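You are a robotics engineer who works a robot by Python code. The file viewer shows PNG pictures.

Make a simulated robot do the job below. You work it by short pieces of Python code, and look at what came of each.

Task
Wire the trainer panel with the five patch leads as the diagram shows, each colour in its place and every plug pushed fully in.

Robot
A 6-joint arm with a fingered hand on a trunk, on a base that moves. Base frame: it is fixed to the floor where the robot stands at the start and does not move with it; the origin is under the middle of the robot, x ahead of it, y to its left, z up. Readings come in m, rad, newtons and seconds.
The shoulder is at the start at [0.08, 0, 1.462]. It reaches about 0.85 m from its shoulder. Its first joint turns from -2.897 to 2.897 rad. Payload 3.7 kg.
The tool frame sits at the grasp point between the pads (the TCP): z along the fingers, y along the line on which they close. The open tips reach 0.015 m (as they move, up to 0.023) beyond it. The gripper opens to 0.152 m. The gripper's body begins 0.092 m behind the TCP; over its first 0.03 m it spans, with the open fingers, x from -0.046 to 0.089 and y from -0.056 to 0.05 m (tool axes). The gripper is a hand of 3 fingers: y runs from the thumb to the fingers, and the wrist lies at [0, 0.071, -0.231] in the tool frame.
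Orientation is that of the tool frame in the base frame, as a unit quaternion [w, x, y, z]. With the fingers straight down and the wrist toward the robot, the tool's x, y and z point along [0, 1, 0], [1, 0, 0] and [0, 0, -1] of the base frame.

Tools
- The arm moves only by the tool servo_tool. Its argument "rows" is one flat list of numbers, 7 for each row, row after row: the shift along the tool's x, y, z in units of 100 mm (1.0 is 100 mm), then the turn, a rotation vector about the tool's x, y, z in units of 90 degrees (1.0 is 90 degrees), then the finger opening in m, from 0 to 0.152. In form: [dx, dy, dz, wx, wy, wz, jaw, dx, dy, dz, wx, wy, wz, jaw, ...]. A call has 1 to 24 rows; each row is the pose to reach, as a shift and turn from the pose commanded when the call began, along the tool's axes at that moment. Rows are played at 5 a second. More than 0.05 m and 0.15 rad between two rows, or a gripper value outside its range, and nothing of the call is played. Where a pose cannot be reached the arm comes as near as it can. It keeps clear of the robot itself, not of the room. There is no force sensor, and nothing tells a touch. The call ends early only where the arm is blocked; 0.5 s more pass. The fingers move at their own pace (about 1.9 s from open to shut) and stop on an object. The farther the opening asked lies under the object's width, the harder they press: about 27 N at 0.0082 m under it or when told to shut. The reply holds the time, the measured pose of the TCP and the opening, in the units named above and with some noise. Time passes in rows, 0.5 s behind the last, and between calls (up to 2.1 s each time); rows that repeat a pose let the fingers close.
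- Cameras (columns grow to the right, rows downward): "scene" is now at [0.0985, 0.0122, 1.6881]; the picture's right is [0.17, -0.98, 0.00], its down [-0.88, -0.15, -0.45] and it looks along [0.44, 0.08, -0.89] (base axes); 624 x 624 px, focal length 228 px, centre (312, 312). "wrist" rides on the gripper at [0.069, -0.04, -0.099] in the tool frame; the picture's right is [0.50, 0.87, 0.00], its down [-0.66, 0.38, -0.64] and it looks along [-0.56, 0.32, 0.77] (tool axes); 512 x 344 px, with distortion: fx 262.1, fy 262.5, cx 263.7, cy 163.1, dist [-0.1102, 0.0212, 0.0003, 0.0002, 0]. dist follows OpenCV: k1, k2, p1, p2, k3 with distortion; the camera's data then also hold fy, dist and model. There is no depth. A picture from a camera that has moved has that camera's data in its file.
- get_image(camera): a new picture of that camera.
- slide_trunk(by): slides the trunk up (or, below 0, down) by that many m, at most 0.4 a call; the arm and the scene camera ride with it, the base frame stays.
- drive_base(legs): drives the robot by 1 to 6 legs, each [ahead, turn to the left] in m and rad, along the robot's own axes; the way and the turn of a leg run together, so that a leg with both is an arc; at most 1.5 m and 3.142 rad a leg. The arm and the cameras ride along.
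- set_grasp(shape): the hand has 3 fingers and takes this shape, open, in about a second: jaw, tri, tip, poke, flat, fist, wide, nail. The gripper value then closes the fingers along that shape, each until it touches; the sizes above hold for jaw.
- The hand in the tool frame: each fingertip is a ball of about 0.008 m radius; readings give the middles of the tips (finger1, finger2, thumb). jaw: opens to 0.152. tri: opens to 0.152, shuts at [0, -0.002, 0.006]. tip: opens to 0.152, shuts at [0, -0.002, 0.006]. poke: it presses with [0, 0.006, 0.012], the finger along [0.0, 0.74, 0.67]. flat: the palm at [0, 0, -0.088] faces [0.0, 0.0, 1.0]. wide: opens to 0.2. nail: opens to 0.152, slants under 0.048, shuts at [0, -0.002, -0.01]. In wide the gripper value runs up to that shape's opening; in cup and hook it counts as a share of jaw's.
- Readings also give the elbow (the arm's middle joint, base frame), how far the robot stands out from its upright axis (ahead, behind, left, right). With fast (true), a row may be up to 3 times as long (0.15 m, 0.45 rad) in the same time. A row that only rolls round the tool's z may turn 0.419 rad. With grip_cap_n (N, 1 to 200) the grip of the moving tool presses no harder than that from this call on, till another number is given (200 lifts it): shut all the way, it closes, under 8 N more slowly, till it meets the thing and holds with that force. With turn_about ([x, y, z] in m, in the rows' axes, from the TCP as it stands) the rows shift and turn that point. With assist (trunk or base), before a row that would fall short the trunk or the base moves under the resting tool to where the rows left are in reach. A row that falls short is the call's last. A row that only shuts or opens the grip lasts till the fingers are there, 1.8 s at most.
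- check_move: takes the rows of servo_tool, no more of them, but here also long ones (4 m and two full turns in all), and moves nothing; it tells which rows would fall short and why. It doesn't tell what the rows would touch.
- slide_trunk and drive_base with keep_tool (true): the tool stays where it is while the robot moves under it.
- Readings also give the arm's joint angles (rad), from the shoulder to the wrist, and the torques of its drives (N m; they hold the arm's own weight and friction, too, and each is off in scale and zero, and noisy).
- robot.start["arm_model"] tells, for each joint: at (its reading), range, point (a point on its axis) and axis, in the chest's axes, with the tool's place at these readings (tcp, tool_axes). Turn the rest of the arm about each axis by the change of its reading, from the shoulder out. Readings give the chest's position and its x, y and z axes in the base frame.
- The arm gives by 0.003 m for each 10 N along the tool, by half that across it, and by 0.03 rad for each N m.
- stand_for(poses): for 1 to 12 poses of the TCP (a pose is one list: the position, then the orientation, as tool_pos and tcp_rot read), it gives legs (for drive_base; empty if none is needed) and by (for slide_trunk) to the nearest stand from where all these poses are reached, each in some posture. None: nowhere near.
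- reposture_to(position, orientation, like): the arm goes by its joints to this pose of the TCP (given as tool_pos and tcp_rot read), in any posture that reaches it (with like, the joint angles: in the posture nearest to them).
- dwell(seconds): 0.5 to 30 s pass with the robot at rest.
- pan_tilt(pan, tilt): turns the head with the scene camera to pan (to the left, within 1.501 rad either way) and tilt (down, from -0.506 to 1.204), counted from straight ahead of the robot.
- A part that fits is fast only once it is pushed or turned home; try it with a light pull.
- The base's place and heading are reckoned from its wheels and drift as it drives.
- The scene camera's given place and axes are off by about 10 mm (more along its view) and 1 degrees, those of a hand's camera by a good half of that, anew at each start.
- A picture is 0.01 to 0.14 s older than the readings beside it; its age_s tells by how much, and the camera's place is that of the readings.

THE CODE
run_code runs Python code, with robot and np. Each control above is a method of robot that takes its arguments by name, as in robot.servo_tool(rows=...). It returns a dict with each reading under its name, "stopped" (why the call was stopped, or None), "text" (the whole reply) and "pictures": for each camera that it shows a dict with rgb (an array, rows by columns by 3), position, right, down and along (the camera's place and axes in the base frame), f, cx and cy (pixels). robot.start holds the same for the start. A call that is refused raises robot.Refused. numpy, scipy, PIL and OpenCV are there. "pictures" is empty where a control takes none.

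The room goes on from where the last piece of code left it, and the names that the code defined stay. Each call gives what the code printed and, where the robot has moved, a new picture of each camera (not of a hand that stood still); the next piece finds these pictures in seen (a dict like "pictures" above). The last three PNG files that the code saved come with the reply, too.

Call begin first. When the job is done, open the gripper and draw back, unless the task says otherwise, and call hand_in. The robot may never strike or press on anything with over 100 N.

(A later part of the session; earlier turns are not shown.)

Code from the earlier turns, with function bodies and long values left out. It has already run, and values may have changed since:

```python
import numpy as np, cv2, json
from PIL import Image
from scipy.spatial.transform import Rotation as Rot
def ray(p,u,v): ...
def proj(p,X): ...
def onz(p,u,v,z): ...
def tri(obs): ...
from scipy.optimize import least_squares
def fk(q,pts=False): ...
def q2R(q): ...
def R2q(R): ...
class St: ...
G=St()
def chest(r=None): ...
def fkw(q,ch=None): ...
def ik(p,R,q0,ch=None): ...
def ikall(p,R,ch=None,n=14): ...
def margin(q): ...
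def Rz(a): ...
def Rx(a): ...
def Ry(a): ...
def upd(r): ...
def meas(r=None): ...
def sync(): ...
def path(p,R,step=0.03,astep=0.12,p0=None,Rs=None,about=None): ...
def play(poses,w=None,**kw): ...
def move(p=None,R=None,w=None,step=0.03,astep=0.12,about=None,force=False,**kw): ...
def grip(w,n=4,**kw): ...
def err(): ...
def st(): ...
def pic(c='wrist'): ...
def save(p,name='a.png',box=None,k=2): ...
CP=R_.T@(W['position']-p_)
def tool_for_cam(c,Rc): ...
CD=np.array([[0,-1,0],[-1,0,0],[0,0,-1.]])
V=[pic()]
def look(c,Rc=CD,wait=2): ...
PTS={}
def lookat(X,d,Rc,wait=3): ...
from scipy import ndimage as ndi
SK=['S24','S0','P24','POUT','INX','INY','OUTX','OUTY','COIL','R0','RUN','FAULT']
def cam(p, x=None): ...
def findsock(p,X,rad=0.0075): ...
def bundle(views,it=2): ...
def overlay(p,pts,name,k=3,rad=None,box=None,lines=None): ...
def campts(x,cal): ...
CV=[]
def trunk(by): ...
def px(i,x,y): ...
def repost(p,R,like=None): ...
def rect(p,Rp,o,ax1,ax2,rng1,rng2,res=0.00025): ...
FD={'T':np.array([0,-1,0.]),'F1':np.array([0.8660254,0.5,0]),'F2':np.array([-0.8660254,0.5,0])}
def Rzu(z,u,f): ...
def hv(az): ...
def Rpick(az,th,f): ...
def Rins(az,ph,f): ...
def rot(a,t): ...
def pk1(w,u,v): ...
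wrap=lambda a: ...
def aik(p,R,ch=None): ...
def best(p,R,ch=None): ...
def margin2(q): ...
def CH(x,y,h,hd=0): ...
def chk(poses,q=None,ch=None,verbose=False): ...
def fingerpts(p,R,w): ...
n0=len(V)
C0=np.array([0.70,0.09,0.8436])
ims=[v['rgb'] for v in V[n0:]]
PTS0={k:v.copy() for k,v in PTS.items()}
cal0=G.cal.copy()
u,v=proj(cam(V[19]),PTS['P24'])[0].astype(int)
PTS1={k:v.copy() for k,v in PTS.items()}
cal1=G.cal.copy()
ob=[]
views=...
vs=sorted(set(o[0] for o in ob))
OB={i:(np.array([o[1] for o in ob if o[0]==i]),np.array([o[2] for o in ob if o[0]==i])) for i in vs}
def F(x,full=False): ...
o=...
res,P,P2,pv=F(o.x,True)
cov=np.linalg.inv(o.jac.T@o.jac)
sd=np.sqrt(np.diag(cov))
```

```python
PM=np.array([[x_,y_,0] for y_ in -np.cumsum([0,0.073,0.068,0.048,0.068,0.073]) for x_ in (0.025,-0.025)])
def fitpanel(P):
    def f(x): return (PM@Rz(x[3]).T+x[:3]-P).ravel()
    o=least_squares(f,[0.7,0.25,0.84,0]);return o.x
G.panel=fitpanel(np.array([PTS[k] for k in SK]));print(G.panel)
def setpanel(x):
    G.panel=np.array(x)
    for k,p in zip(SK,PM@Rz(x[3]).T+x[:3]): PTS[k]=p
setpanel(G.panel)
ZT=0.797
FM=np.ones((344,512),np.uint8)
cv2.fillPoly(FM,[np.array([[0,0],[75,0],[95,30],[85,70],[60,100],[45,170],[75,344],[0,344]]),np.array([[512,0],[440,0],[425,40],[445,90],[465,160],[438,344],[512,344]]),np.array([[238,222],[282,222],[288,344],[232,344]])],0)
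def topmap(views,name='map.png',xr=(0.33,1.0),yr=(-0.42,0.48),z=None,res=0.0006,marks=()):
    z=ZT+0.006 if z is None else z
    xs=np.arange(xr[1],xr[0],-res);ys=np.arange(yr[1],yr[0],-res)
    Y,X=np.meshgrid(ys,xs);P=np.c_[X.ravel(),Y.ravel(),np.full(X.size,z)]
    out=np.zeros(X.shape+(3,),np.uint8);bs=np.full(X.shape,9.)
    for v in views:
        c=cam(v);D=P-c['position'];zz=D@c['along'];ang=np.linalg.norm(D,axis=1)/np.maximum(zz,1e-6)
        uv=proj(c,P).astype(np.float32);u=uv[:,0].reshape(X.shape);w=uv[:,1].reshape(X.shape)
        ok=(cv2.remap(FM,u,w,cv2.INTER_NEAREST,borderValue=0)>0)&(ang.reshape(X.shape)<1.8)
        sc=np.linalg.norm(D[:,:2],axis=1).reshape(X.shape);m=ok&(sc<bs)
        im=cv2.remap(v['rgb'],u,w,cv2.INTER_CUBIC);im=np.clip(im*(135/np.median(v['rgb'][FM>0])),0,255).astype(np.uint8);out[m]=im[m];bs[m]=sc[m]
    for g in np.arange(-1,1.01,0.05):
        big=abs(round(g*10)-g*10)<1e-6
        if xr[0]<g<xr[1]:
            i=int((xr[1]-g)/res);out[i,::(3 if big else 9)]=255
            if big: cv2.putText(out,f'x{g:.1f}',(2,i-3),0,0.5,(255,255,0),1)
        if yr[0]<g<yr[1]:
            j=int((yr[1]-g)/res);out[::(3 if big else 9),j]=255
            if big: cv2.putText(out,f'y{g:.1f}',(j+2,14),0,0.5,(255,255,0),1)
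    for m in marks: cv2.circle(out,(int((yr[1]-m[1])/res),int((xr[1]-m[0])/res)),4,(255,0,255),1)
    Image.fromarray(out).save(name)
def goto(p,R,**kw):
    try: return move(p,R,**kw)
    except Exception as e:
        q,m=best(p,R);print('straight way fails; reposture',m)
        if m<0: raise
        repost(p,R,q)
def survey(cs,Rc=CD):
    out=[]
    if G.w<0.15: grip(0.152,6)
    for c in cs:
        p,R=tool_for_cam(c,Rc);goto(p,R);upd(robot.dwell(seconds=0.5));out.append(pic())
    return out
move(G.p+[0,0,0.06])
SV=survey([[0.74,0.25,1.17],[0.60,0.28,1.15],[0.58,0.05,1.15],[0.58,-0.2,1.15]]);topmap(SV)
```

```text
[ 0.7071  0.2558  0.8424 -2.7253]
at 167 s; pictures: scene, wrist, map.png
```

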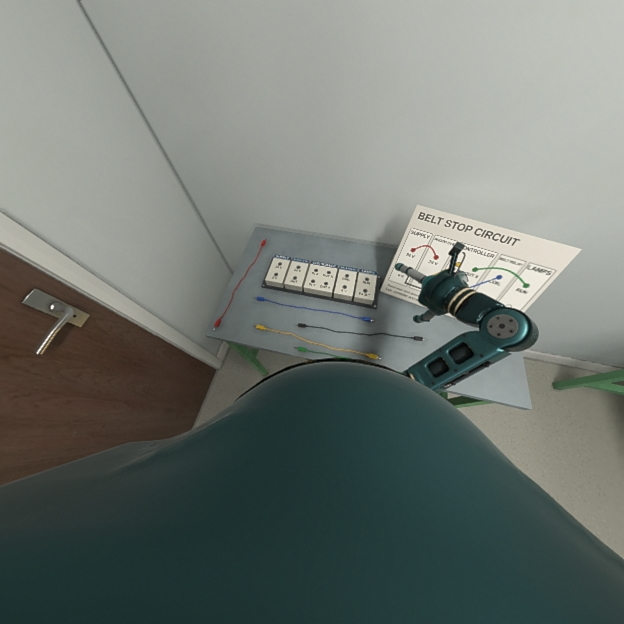

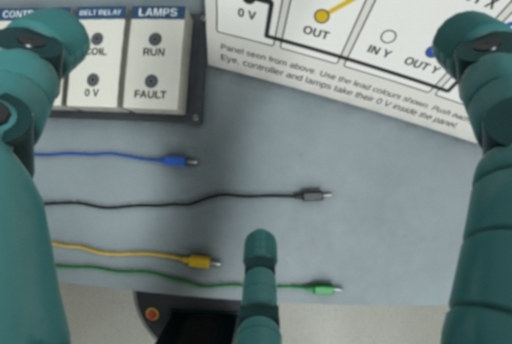

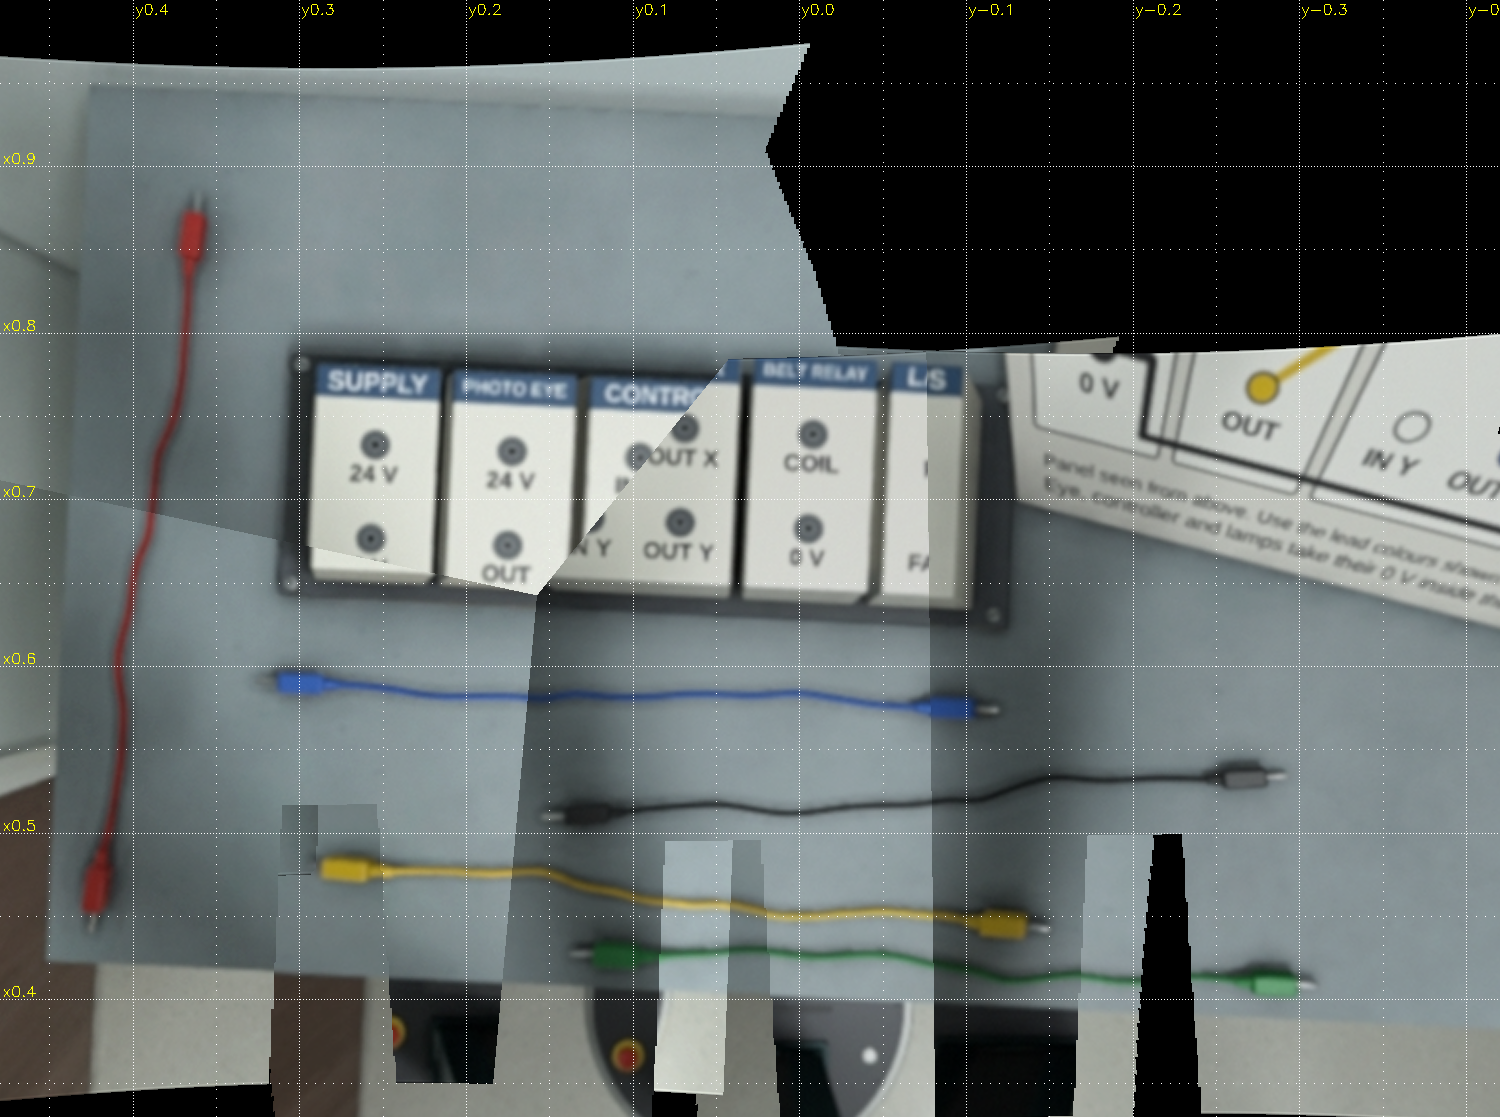

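```python
def pinchpt(f,r=0.019): return -FD[f]*r*0.5+np.array([0,0,0.008])
def pickpose(c,az,th,f,h=0.0,back=0.008,r=0.019):
    R=Rpick(az,th,f);P=np.array([c[0],c[1],ZT+0.0105+h])-back*hv(az)
    return P-R@pinchpt(f,r),R
G.c=np.array([0.478,0.272,ZT+0.006]);G.az=88;G.th=50;G.f='T'
p,R=pickpose(G.c,G.az,G.th,G.f,0.14)
q,m=best(p,R);print(q,m,chk(path(p,R)))
grip(0.04,6)
move([0.55,0.1,1.05],Rz(20)@G.R)
print(chk(path(p,R)))
goto(p,R);st()
p,R=pickpose(G.c,G.az,G.th,G.f,0.05)
move(p,R,w=0.03);grip(0.03,3);st()
```

```text
[-0.1445  0.0098  0.      1.973   1.4979 -1.406   1.9889] 0.5926531060166371 (0, np.float64(0.1558947524407821), np.float64(0.07886997837284904), array([-0.1445,  0.0098,  0.    ,  1.973 ,  1.4979, -1.406 ,  1.9889]))
(0, np.float64(0.06868333341325572), np.float64(0.11785433675356849), array([-0.1427,  0.0101,  0.    ,  1.9726,  1.499 , -1.4075,  1.9887]))
t 175.0 pos [0.477  0.2659 0.9595] err mm [-0.7  1.9 -0.4] deg [-0.05  0.04 -0.26] w 0.041 q [-0.15, 0.003, 0.0, 1.976, 1.492, -1.396, 1.99] chest [0.1008, -0.0001, 1.3222]
t 176.7 pos [0.4765 0.2665 0.8672] err mm [-1.2  2.5 -2.7] deg [-0.05  0.06  0.25] w 0.0299 q [-0.15, -0.019, 0.0, 1.655, 1.559, -1.389, 1.637] chest [0.1007, 0.0, 1.3222]
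at 177 s; pictures: scene, wrist
```

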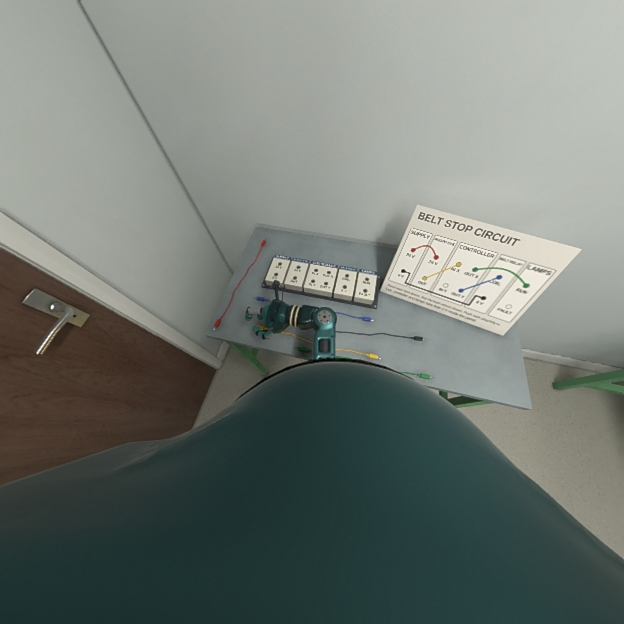

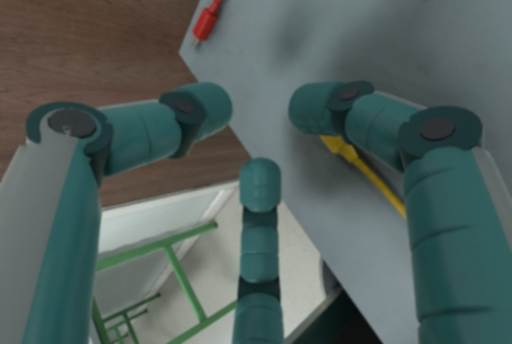

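```python
def settle(p,R=None,n=2,tol=0.0004,w=None):
    # bring the MEASURED pose to p,R by correcting the commanded one
    R=G.R if R is None else R
    for i in range(n):
        pm,Rm=meas()
        if np.linalg.norm(pm-p)<tol and np.linalg.norm(Rot.from_matrix(R@Rm.T).as_rotvec())<0.004: break
        pc=G.p+(p-pm);Rc=R@Rm.T@G.R
        ps=path(pc,Rc);play(ps+[ps[-1]]*2,w)
    return (meas()[0]-p)*1000
BL,BW,PINL,SLL=0.026,0.012,0.014,0.010
def plugpts(c,Rp):
    # plug axes: x towards pin
    b=[];e=0.001
    for sx in(-1,1):
        for sy in(-1,1):
            for sz in(-1,1):
                h=np.array([sx*BL/2,sy*BW/2,sz*BW/2])
                for k in range(3):
                    d=np.array([sx,sy,sz])*e*0.75;d[k]=0;b.append(h-d)
    t=np.linspace(0,2*np.pi,12,endpoint=False)
    ring=lambda x,r:np.c_[np.full(12,x),r*np.cos(t),r*np.sin(t)]
    sl=np.r_[ring(-BL/2,0.0036),ring(-BL/2-SLL,0.003)]
    pin=np.r_[ring(BL/2,0.002),ring(BL/2+PINL-0.001,0.002),ring(BL/2+PINL,0.001)]
    return [np.array(a)@Rp.T+c for a in(b,sl,pin)]
def hull2(uv): 
    i=cv2.convexHull((uv*64).astype(np.int32),returnPoints=False)[:,0];return uv[i]
def sdist(H,P):
    E=np.roll(H,-1,0)-H;L=np.linalg.norm(E,axis=1);k=L>1e-6;H=H[k];E=E[k]/L[k,None]
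    N=np.c_[E[:,1],-E[:,0]]
    if ((H.mean(0)-H[0])@N[0])>0: N=-N
    return ((P[:,None,:]-H[None])*N[None]).sum(2).max(1)
def colprob(rgb,col):
    f=rgb.astype(float)+4;r,g,b=f[...,0],f[...,1],f[...,2];sm=r+g+b
    if col=='y': s_=((r+g)/2-b)/sm/0.36
    if col=='r': s_=(r-(g+b)/2)/sm/0.42
    if col=='b': s_=(b-(r+g)/2)/sm/0.30
    if col=='g': s_=(g-(r*0.3+b*0.7))/sm/0.24
    return s_
def fingermask(rgb):
    f=rgb.astype(float)+2;r,g,b=f[...,0],f[...,1],f[...,2]
    m=((g-r)/(g+r)>0.17)&((b-r)/(b+r)>0.15)&(np.abs(g-b)/(g+b)<0.09)
    m=ndi.binary_opening(m,iterations=2)
    return ndi.binary_dilation(m,iterations=3)
def coldiff(rgb,col):
    f=rgb.astype(float);r,g,b=f[...,0],f[...,1],f[...,2]
    return {'y':(r+g)/2-b,'r':r-(g+b)/2,'b':b-(r+g)/2,'g':g-(r*0.3+b*0.7)}[col]
def prep(v,c,Rp,col,pad=9):
    cv=cam(v);B=plugpts(c,Rp);H=hull2(proj(cv,np.r_[B[0],B[1][:12]]))
    u0,v0=np.maximum(H.min(0)-pad-2,0).astype(int);u1,v1=np.minimum(H.max(0)+pad+2,[511,343]).astype(int)
    U,Vv=np.meshgrid(np.arange(u0,u1+1),np.arange(v0,v1+1));P=np.c_[U.ravel(),Vv.ravel()].astype(float)
    pr=colprob(v['rgb'],col)[Vv,U].ravel();fm=fingermask(v['rgb'])[Vv,U].ravel()
    sd=sdist(H,P)
    cab=sdist(hull2(proj(cv,np.array([[-BL/2-SLL*0.8,y,z] for y in(-.008,.008) for z in(-.008,.008)]+[[-0.06,y,z] for y in(-.02,.02) for z in(-.02,.02)])@Rp.T+c)),P)
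    k=(sd<pad)&~fm&((cab>0)|(sd<0))
    hi=np.percentile(pr[k],85);lo=np.percentile(pr[k],20)
    return cv,P[k],np.clip(((pr[k]-lo)/(hi-lo)-0.55)*2.2+0.5,0,1)
def silres(D,c,Rp):
    cv,P,t=D;B=plugpts(c,Rp)
    sd=np.minimum(sdist(hull2(proj(cv,B[0])),P),sdist(hull2(proj(cv,B[1])),P))
    return 1/(1+np.exp(np.clip(sd/0.6,-30,30)))-t
def drawplug(v,c,Rp,name=None,k=6,half=(75,55),extra=(),center=None):
    cv=cam(v);im=cv2.resize(v['rgb'],None,fx=k,fy=k,interpolation=cv2.INTER_CUBIC)
    im=np.clip(im*min(2.0,max(1.0,190/np.percentile(v['rgb'],95))),0,255).astype(np.uint8)
    if c is not None:
      for B in plugpts(c,Rp):
        H=(hull2(proj(cv,B))+0.5)*k-0.5;cv2.polylines(im,[np.round(H*16).astype(np.int32)],True,(255,0,255),1,cv2.LINE_AA,4)
    for P,col in extra:
        uv=(proj(cv,np.array(P))+0.5)*k-0.5;cv2.polylines(im,[np.round(uv*16).astype(np.int32)],False,col,1,cv2.LINE_AA,4)
    u,w=proj(cv,c if center is None else center)[0].astype(int);u=int(np.clip(u,half[0],512-half[0]));w=int(np.clip(w,half[1],344-half[1]))
    im=im[(w-half[1])*k:(w+half[1])*k,(u-half[0])*k:(u+half[0])*k];G.lastbox=(u-half[0],w-half[1],k)
    if name: Image.fromarray(im).save(name)
    return im
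def fittable(views,c,az,col,freez=False,it=3):
    x=np.r_[c[0],c[1],c[2],az]
    for i in range(it):
        Ds=[prep(v,x[:3],Rz(x[3]),col,pad=14 if i==0 else 8) for v in views]
        f=lambda y:np.r_[np.concatenate([silres(D,y[:3],Rz(y[3])) for D in Ds]),(y[2]-c[2])*(300 if freez else 1e5)]
        o=least_squares(lambda d:f(x+d*[1e-3,1e-3,1e-3,1]),np.zeros(4),diff_step=None,x_scale=1,jac='3-point');x=x+o.x*[1e-3,1e-3,1e-3,1]
    return x[:3],x[3],np.sqrt((o.fun**2).mean())
p0,R=pickpose(G.c,G.az,G.th,G.f,0.0)
vs=[]
for off in [-0.06*R[:,2]+[0,0,0.0],-0.035*R[:,2]+[0,0,0.002]]:
    move(p0+off,R,w=0.04);grip(0.04,3);vs.append(pic())
c,az,e=fittable(vs,G.c,G.az,'y',True);print(c,az,e)
for v in vs: print(fittable([v],np.r_[c[:2],ZT+0.006],az,'y'))
save(np.hstack([drawplug(v,c,Rz(az)) for v in vs]),'a.png',k=1)
```

```text
[0.475  0.2737 0.7982] 85.14519867806796 0.09737430554079106
(array([0.4771, 0.2696, 0.803 ]), np.float64(86.21159368730066), np.float64(0.1309363546759482))
(array([0.4769, 0.2704, 0.803 ]), np.float64(86.12414654260262), np.float64(0.09155111541123584))
at 180 s; pictures: scene, wrist, a.png
```

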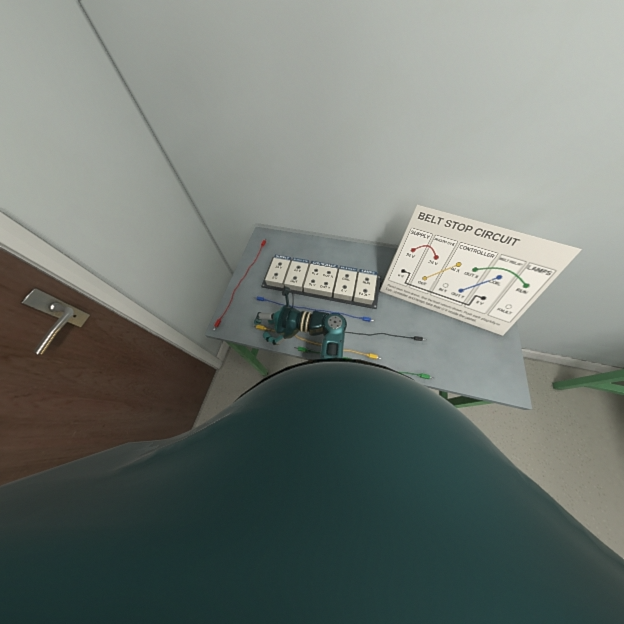

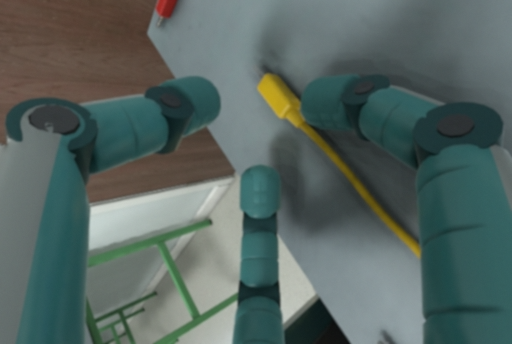

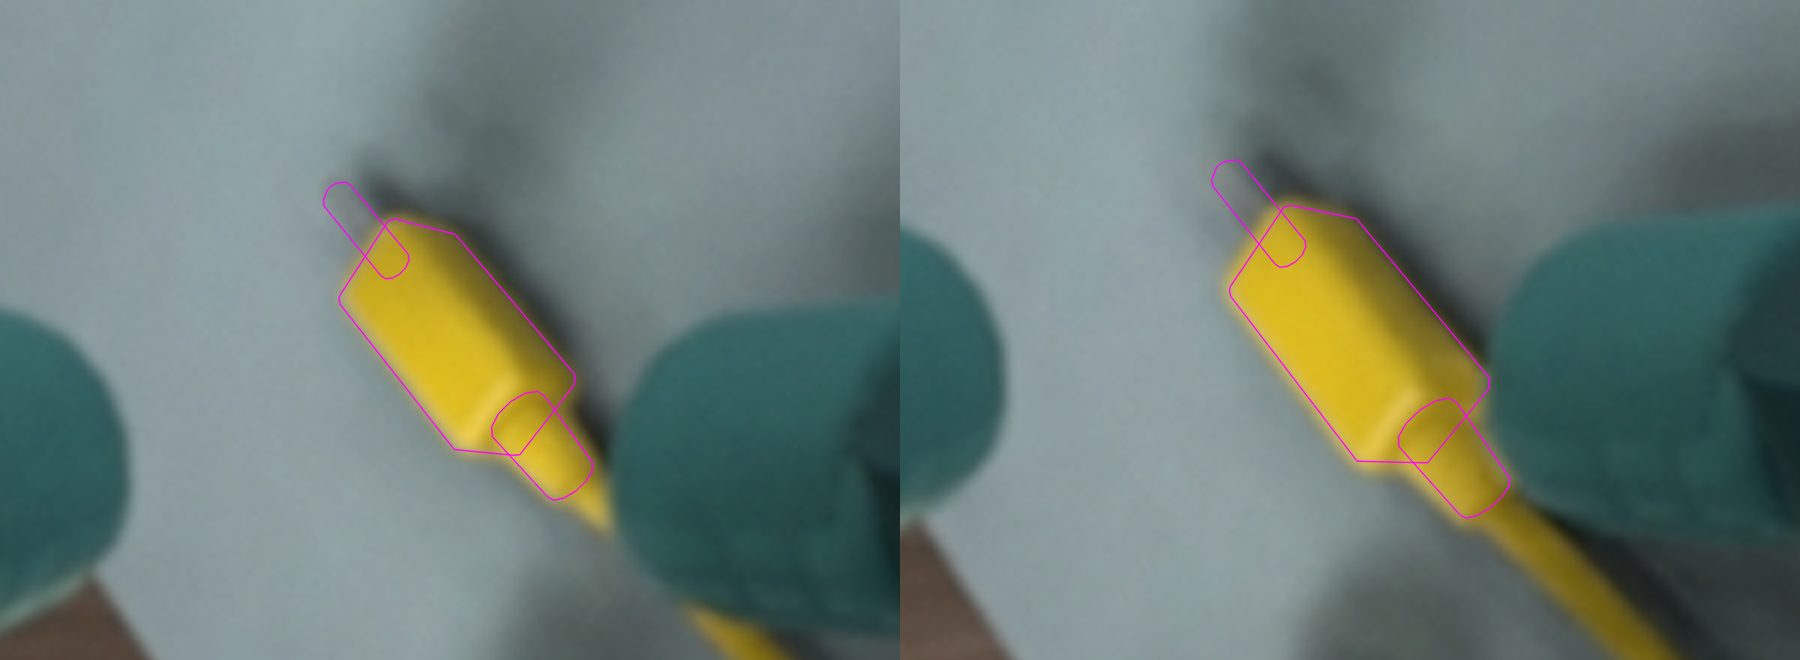

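```python
def visible(v,c):
    u,w=proj(cam(v),c)[0]
    if not(25<u<490 and 20<w<325): return False
    return not fingermask(v['rgb'])[int(w)-10:int(w)+10,int(u)-16:int(u)+16].any()
for nm,c0,az0,col in [('bL',[0.589,0.299,0.803],88,'b'),('bR',[0.575,-0.092,0.803],-92,'b'),('yL',[0.477,0.271,0.803],87,'y')]:
    vv=[v for v in V[10:]+SV+(vs if nm=='yL' else []) if visible(v,np.array(c0))]
    print(nm,len(vv),fittable(vv,np.array(c0),az0,col,True))
c,az,e=fittable(CV,np.array([0.591,0.299,0.803]),88,'b',True);print('close',c,az,e)
save(np.hstack([drawplug(v,c,Rz(az),k=8,half=(40,30)) for v in CV]),'a.png',k=1)
```

```text
bL 8 (array([0.5903, 0.2984, 0.8059]), np.float64(89.88628623506862), np.float64(0.16436882657607862))
bR 7 (array([ 0.575 , -0.0904,  0.8063]), np.float64(-94.39857847989148), np.float64(0.13703275334868664))
yL 7 (array([0.4778, 0.2685, 0.8049]), np.float64(86.88486724103724), np.float64(0.1454776704142278))
close [0.5896 0.2996 0.8028] 87.9699349807301 0.13134611106354782
at 180 s; pictures: a.png
```

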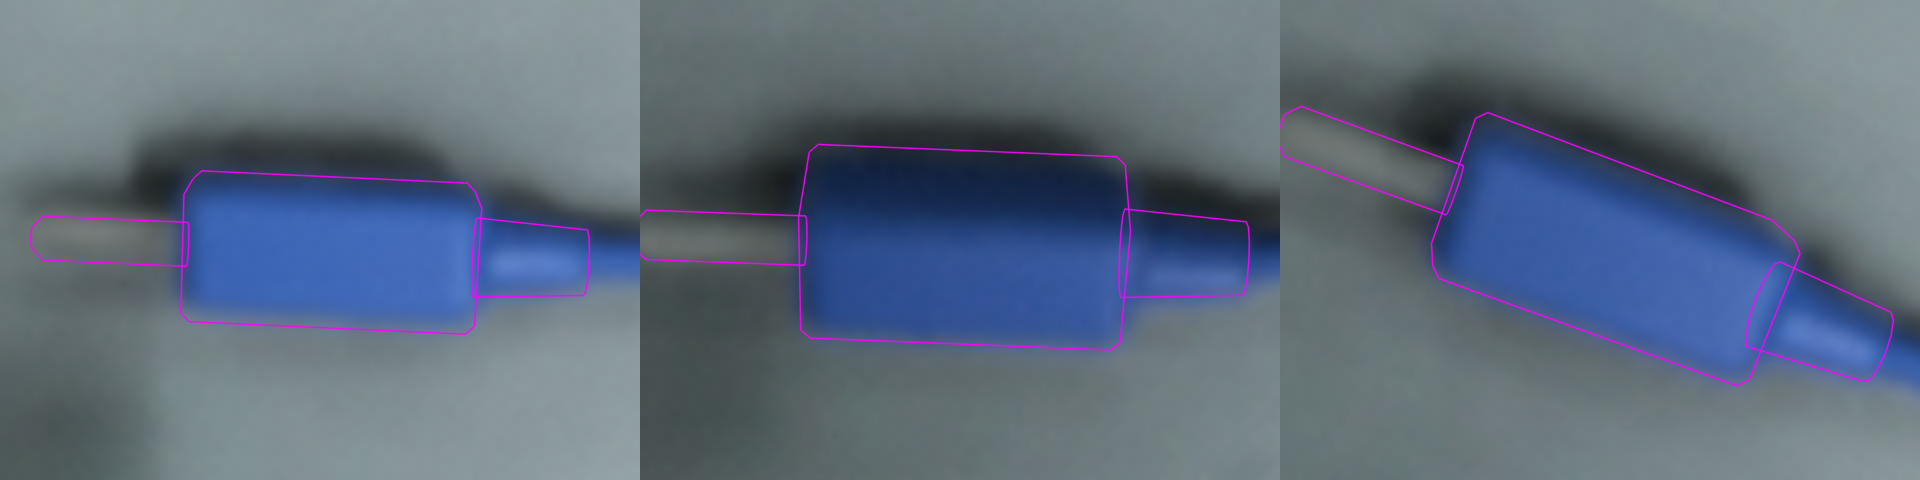

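```python
ZT=0.798
G.c,G.az,e=fittable(vs,np.array([0.477,0.27,ZT+0.006]),86,'y');print(G.c,G.az)
p0,R=pickpose(G.c,G.az,G.th,G.f,0.0)
move(p0+[0,0,0.018],R,w=0.028,step=0.01);grip(0.028,3)
print(settle(p0+[0,0,0.012],R))
log=[]
for dz in [0,0.002,0.002,0.002,0.002,0.0015,0.0015,0.0015]:
    play([(G.p-[0,0,dz],G.R)]*3)
    pm,Rm=meas();print(((G.p-p0)*1000).round(1),((pm-p0)*1000).round(1),(np.array(G.r['fingertips'])*1000).round(1).tolist(),G.r['joint torques'])
v=pic();drawplug(v,G.c,Rz(G.az),'a.png',half=(100,70))
```

```text
[0.4774 0.2692 0.804 ] 86.48945009064346
[ 0.98   -0.7272 -0.7197]
[ 1.2 -1.8 11.2] [ 0.9 -0.8 11.3] [[19.2, 11.2, 6.1], [-19.1, 10.8, 6.6], [0.5, -21.9, 6.1]] [0.72, 7.42, 0.15, 6.03, 0.76, -0.1, -0.15]
[ 1.2 -1.8  9.2] [-0.1 -0.2  9.8] [[19.2, 11.2, 6.1], [-19.1, 10.8, 6.6], [0.5, -21.9, 6.1]] [0.93, 8.04, 0.2, 6.72, 0.73, -0.06, -0.09]
[ 1.2 -1.8  7.2] [0.5 0.4 7.2] [[19.2, 11.2, 6.1], [-19.1, 10.8, 6.6], [0.5, -21.9, 6.1]] [0.87, 7.4, 0.34, 6.09, 0.84, -0.05, -0.08]
[ 1.2 -1.8  5.2] [ 1.4 -0.6  5.5] [[19.2, 11.2, 6.1], [-19.1, 10.8, 6.6], [0.5, -21.9, 6.1]] [0.76, 7.77, 0.28, 6.76, 0.74, -0.16, -0.02]
[ 1.2 -1.8  3.2] [ 1.1 -1.5  2.8] [[19.2, 11.2, 6.1], [-19.1, 10.8, 6.6], [0.5, -21.9, 6.1]] [0.76, 7.3, 0.18, 6.5, 0.79, -0.09, -0.09]
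[ 1.2 -1.8  1.7] [ 1.  -2.1  2.1] [[19.2, 11.2, 6.1], [-19.1, 10.8, 6.6], [0.5, -21.9, 6.1]] [0.94, 7.64, 0.13, 6.23, 0.78, -0.18, 0.01]
[ 1.2 -1.8  0.2] [ 0.6 -0.9 -1.4] [[19.2, 11.2, 6.1], [-19.1, 10.8, 6.6], [0.5, -21.9, 6.1]] [0.75, 7.13, 0.2, 6.13, 0.56, -0.07, -0.06]
[ 1.2 -1.8 -1.3] [ 0.3 -1.2 -1.5] [[19.2, 11.2, 6.1], [-19.1, 10.8, 6.6], [0.5, -21.9, 6.1]] [1.01, 6.54, 0.01, 5.72, 0.29, -0.03, -0.1]
at 189 s; pictures: scene, wrist, a.png
```

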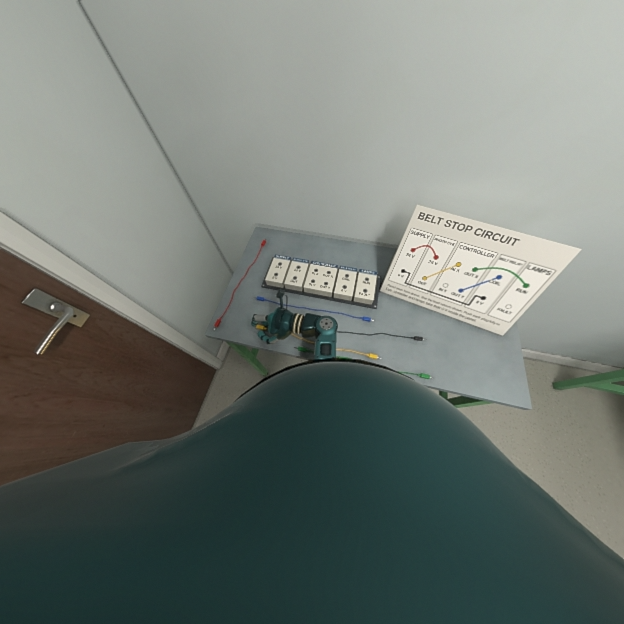

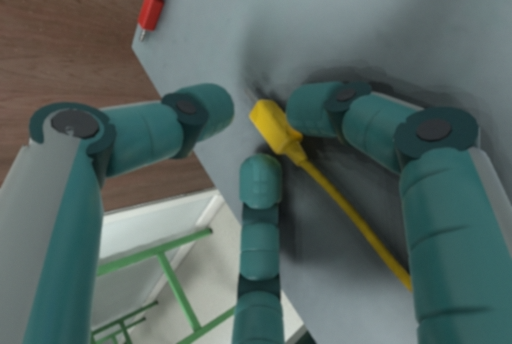

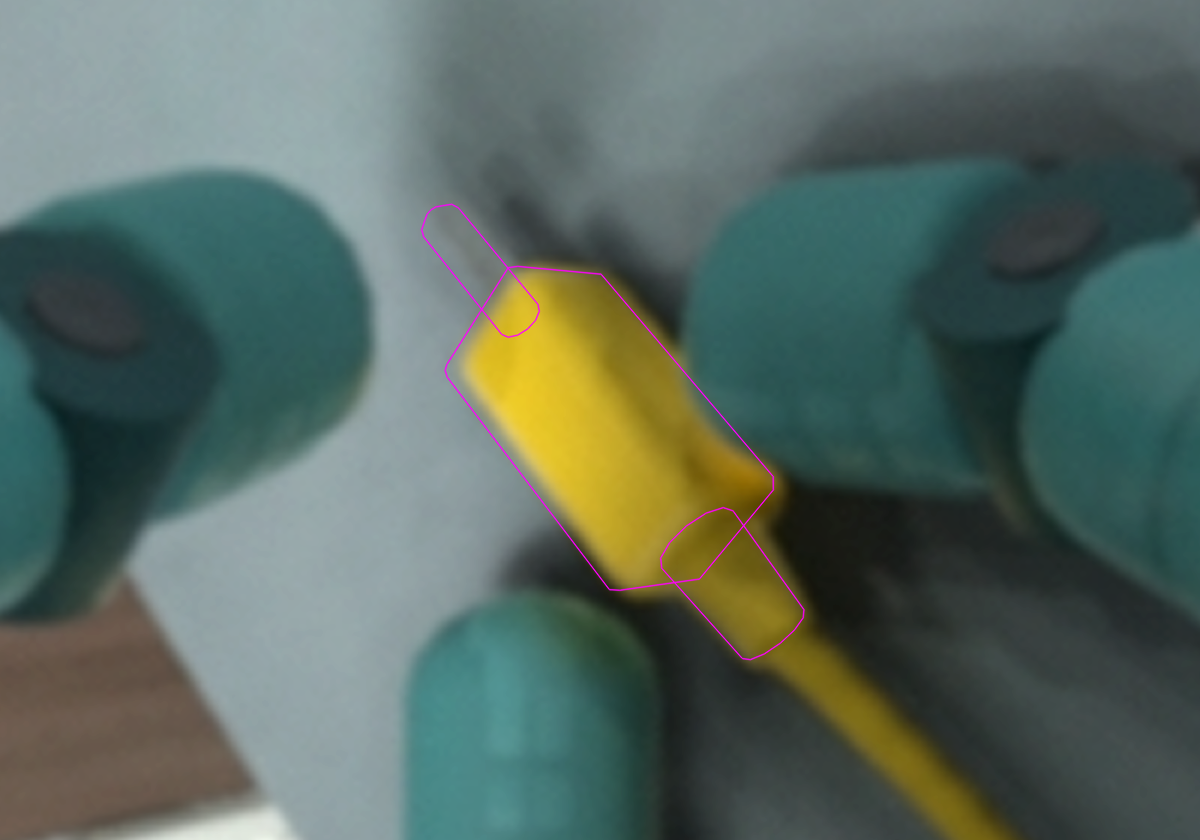

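```python
def ft(): return (np.array(G.r['fingertips'])*1000).round(1).tolist()
ims=[]
for w in [0.021,0.016,0.011,0.006]:
    grip(w,5);print(w,G.r['width'],ft(),G.r['joint torques'])
    v=pic();ims.append(drawplug(v,G.c,Rz(G.az),k=5,half=(80,55),center=meas()[0]+meas()[1]@[0,0,0.01]))
save(np.vstack([np.hstack(ims[:2]),np.hstack(ims[2:])]),'a.png',k=1)
```

```text
0.021 0.0201 [[16.7, 9.6, 5.7], [-16.8, 10.0, 5.5], [0.4, -19.1, 5.9]] [1.26, 6.33, 0.15, 5.78, 0.56, -0.09, -0.09]
0.016 0.0157 [[13.7, 8.3, 6.1], [-14.3, 7.5, 6.0], [-0.4, -15.8, 5.9]] [0.71, 6.95, 0.46, 6.19, 0.79, -0.18, -0.1]
0.011 0.0142 [[11.8, 7.4, 4.7], [-10.6, 7.3, 5.5], [0.5, -5.5, 1.0]] [1.15, 7.41, 0.26, 6.19, 0.75, -0.18, -0.08]
0.006 0.0137 [[10.9, 5.5, 4.7], [-10.9, 6.2, 3.2], [0.1, 1.3, -3.1]] [0.82, 7.62, 0.02, 6.52, 0.86, -0.18, -0.08]
at 196 s; pictures: scene, wrist, a.png
```

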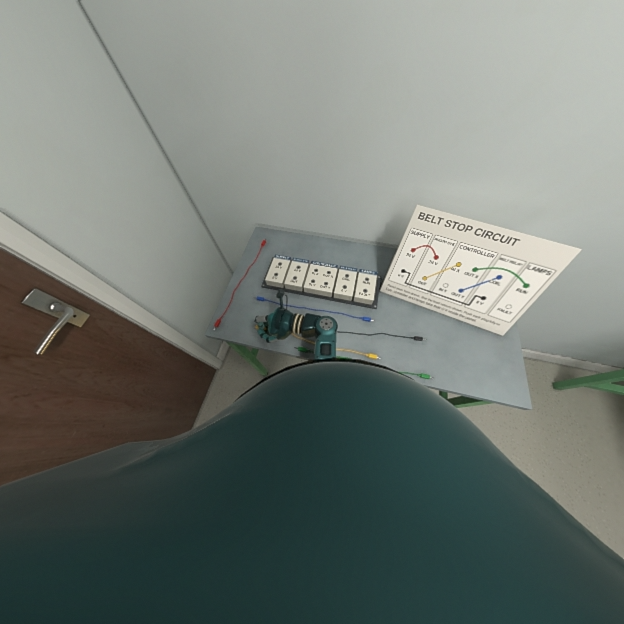

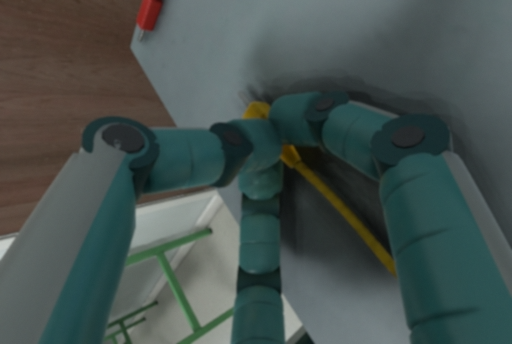

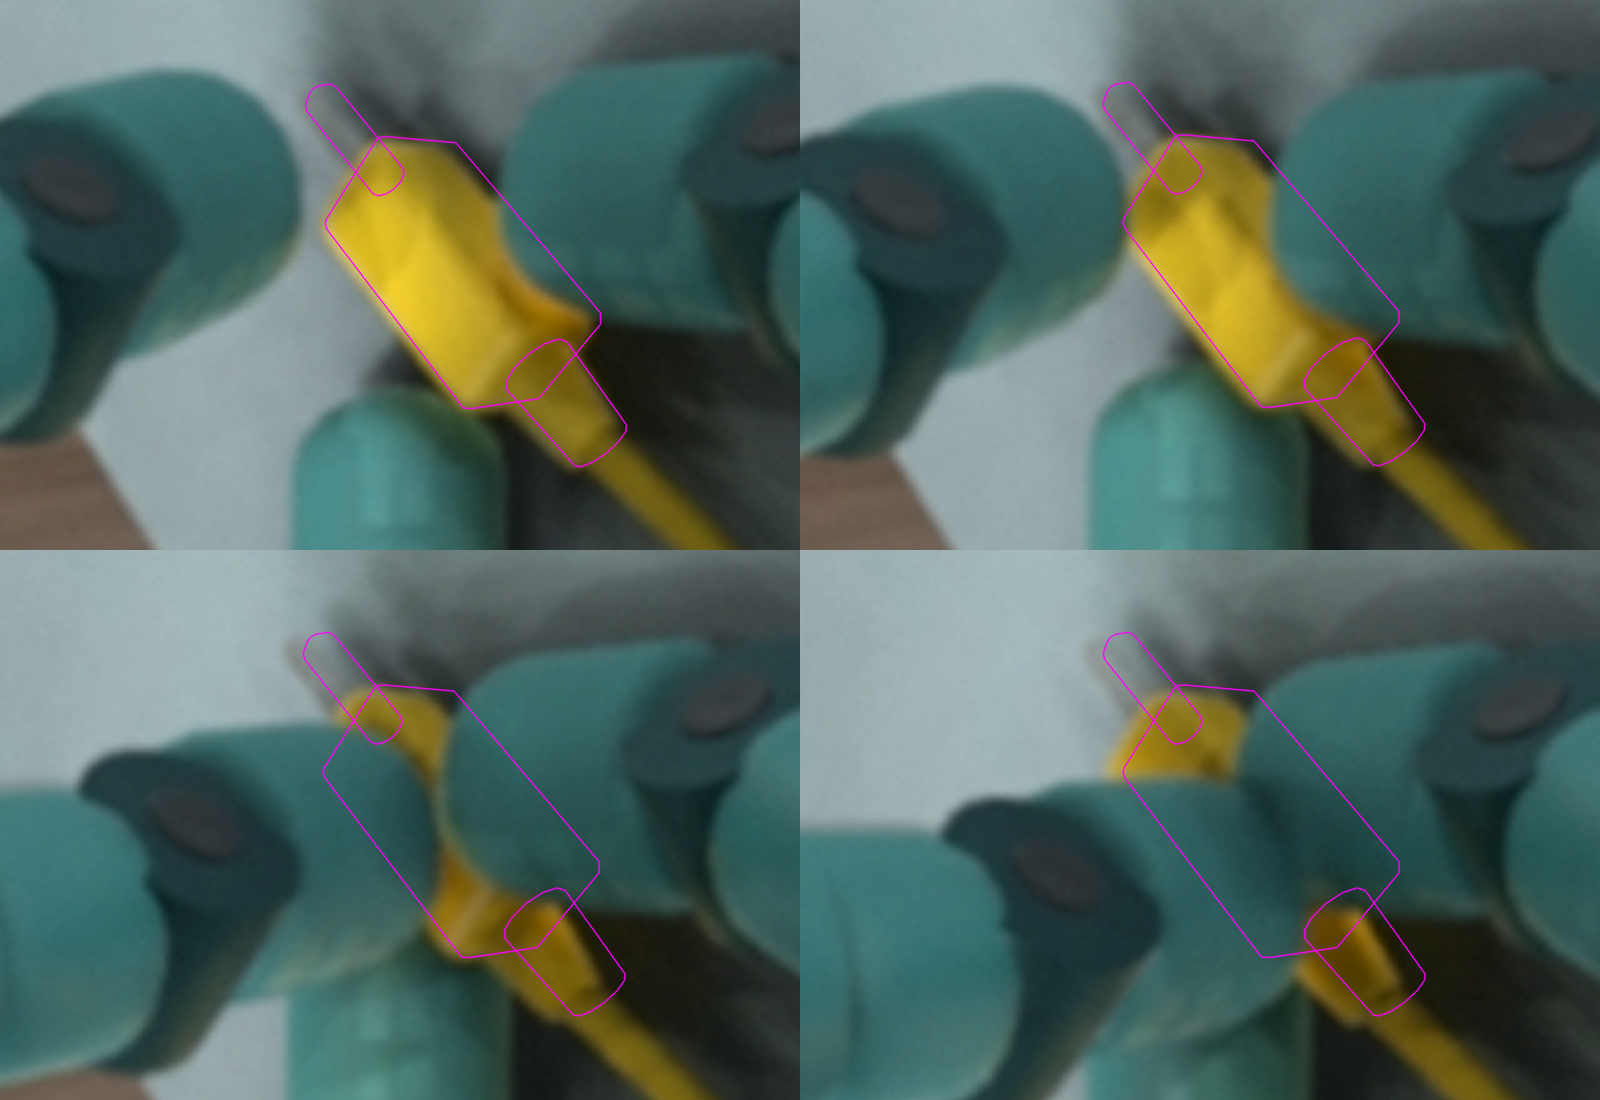

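```python
ims=[]
def crop(v,k=5,half=(80,55)):
    return drawplug(v,None,None,k=k,half=half,center=v['tool'][0]+v['tool'][1]@[0,0,0.01])
for dz in [0.006,0.02]:
    move(G.p+[0,0,dz],step=0.003);print(G.r['width'],ft(),G.r['joint torques'])
    v=pic();ims.append(crop(v))
save(np.hstack(ims),'a.png',k=1)
```

```text
0.0129 [[10.9, 5.5, 4.7], [-10.9, 6.2, 3.2], [0.1, 1.3, -3.1]] [0.86, 6.89, 0.47, 5.85, 0.84, -0.15, -0.12]
0.0129 [[10.9, 5.5, 4.7], [-10.9, 6.2, 3.2], [0.1, 1.3, -3.1]] [1.2, 6.77, 0.78, 6.62, 0.85, -0.03, -0.04]
at 198 s; pictures: scene, wrist, a.png
```

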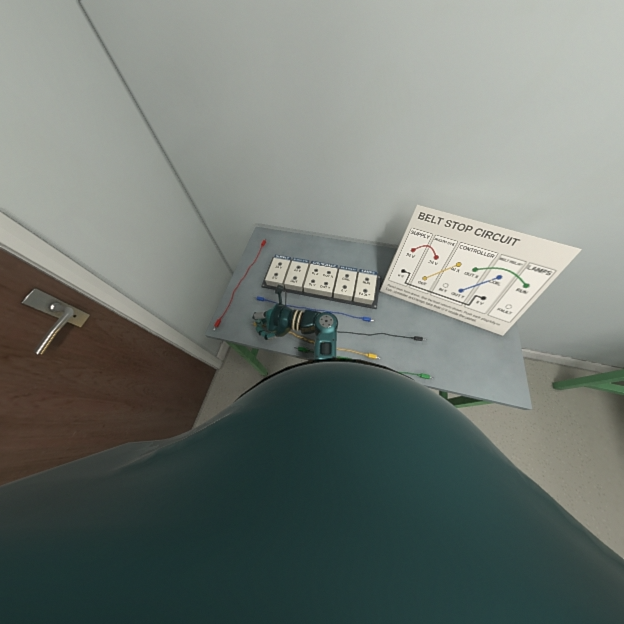

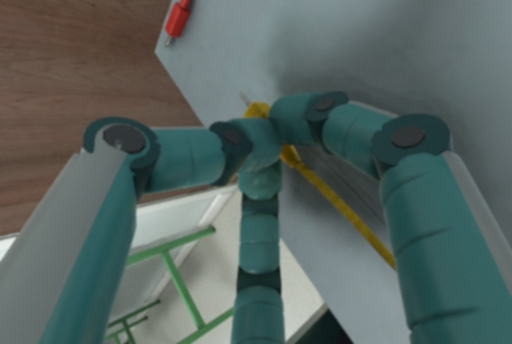

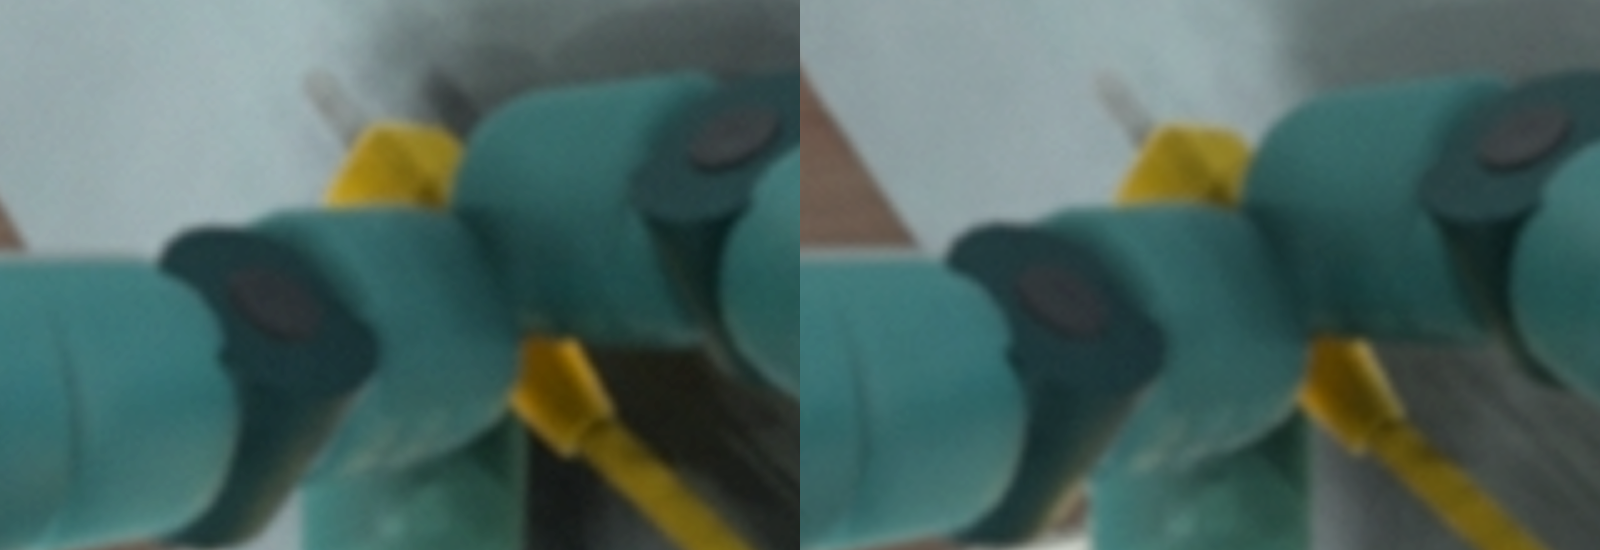

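```python
A=[];B=[];Cc=[]
for v in V[10:]+SV+vs:
    p_,R_=v['tool'];A.append(R_.T@(v['position']-p_));B.append(Rot.from_matrix(R_.T@np.c_[v['right'],v['down'],v['along']]).as_quat(canonical=True))
    p_,R_=v['cmd'];Cc.append(R_.T@(v['position']-p_))
A=np.array(A);Cc=np.array(Cc);print(A.mean(0)*1000,A.std(0)*1000,Cc.mean(0)*1000,Cc.std(0)*1000,np.std(B,0))
CP=A.mean(0);CR=Rot.from_quat(B).mean().as_matrix();print(CR)
def toolview(v):
    # the same picture with its camera in the tool frame
    q=dict(v);q['position']=CP.copy();q['right'],q['down'],q['along']=CR.T.copy();return q
move(G.p+[0.0,-0.01,0.09],step=0.01);grip(G.w,2);print(G.r['width'],ft())
v=pic();save(crop(v,k=8),'a.png',k=1)
x=pic('scene');save(x,'b.png',box=(200,240,440,400),k=5)
```

```text
[ 69.4467 -39.5293 -99.8355] [0.8688 0.7121 0.8225] [ 68.687  -39.9346 -99.1676] [1.2613 0.6848 0.8779] [0.0004 0.0008 0.0005 0.0003]
[[ 0.4996 -0.6627 -0.5579]
 [ 0.8662  0.3821  0.3219]
 [-0.0001 -0.6441  0.765 ]]
0.0132 [[10.8, 5.8, 3.6], [-10.9, 6.2, 3.2], [-0.2, 0.7, -1.8]]
at 202 s; pictures: scene, wrist, a.png, b.png
```

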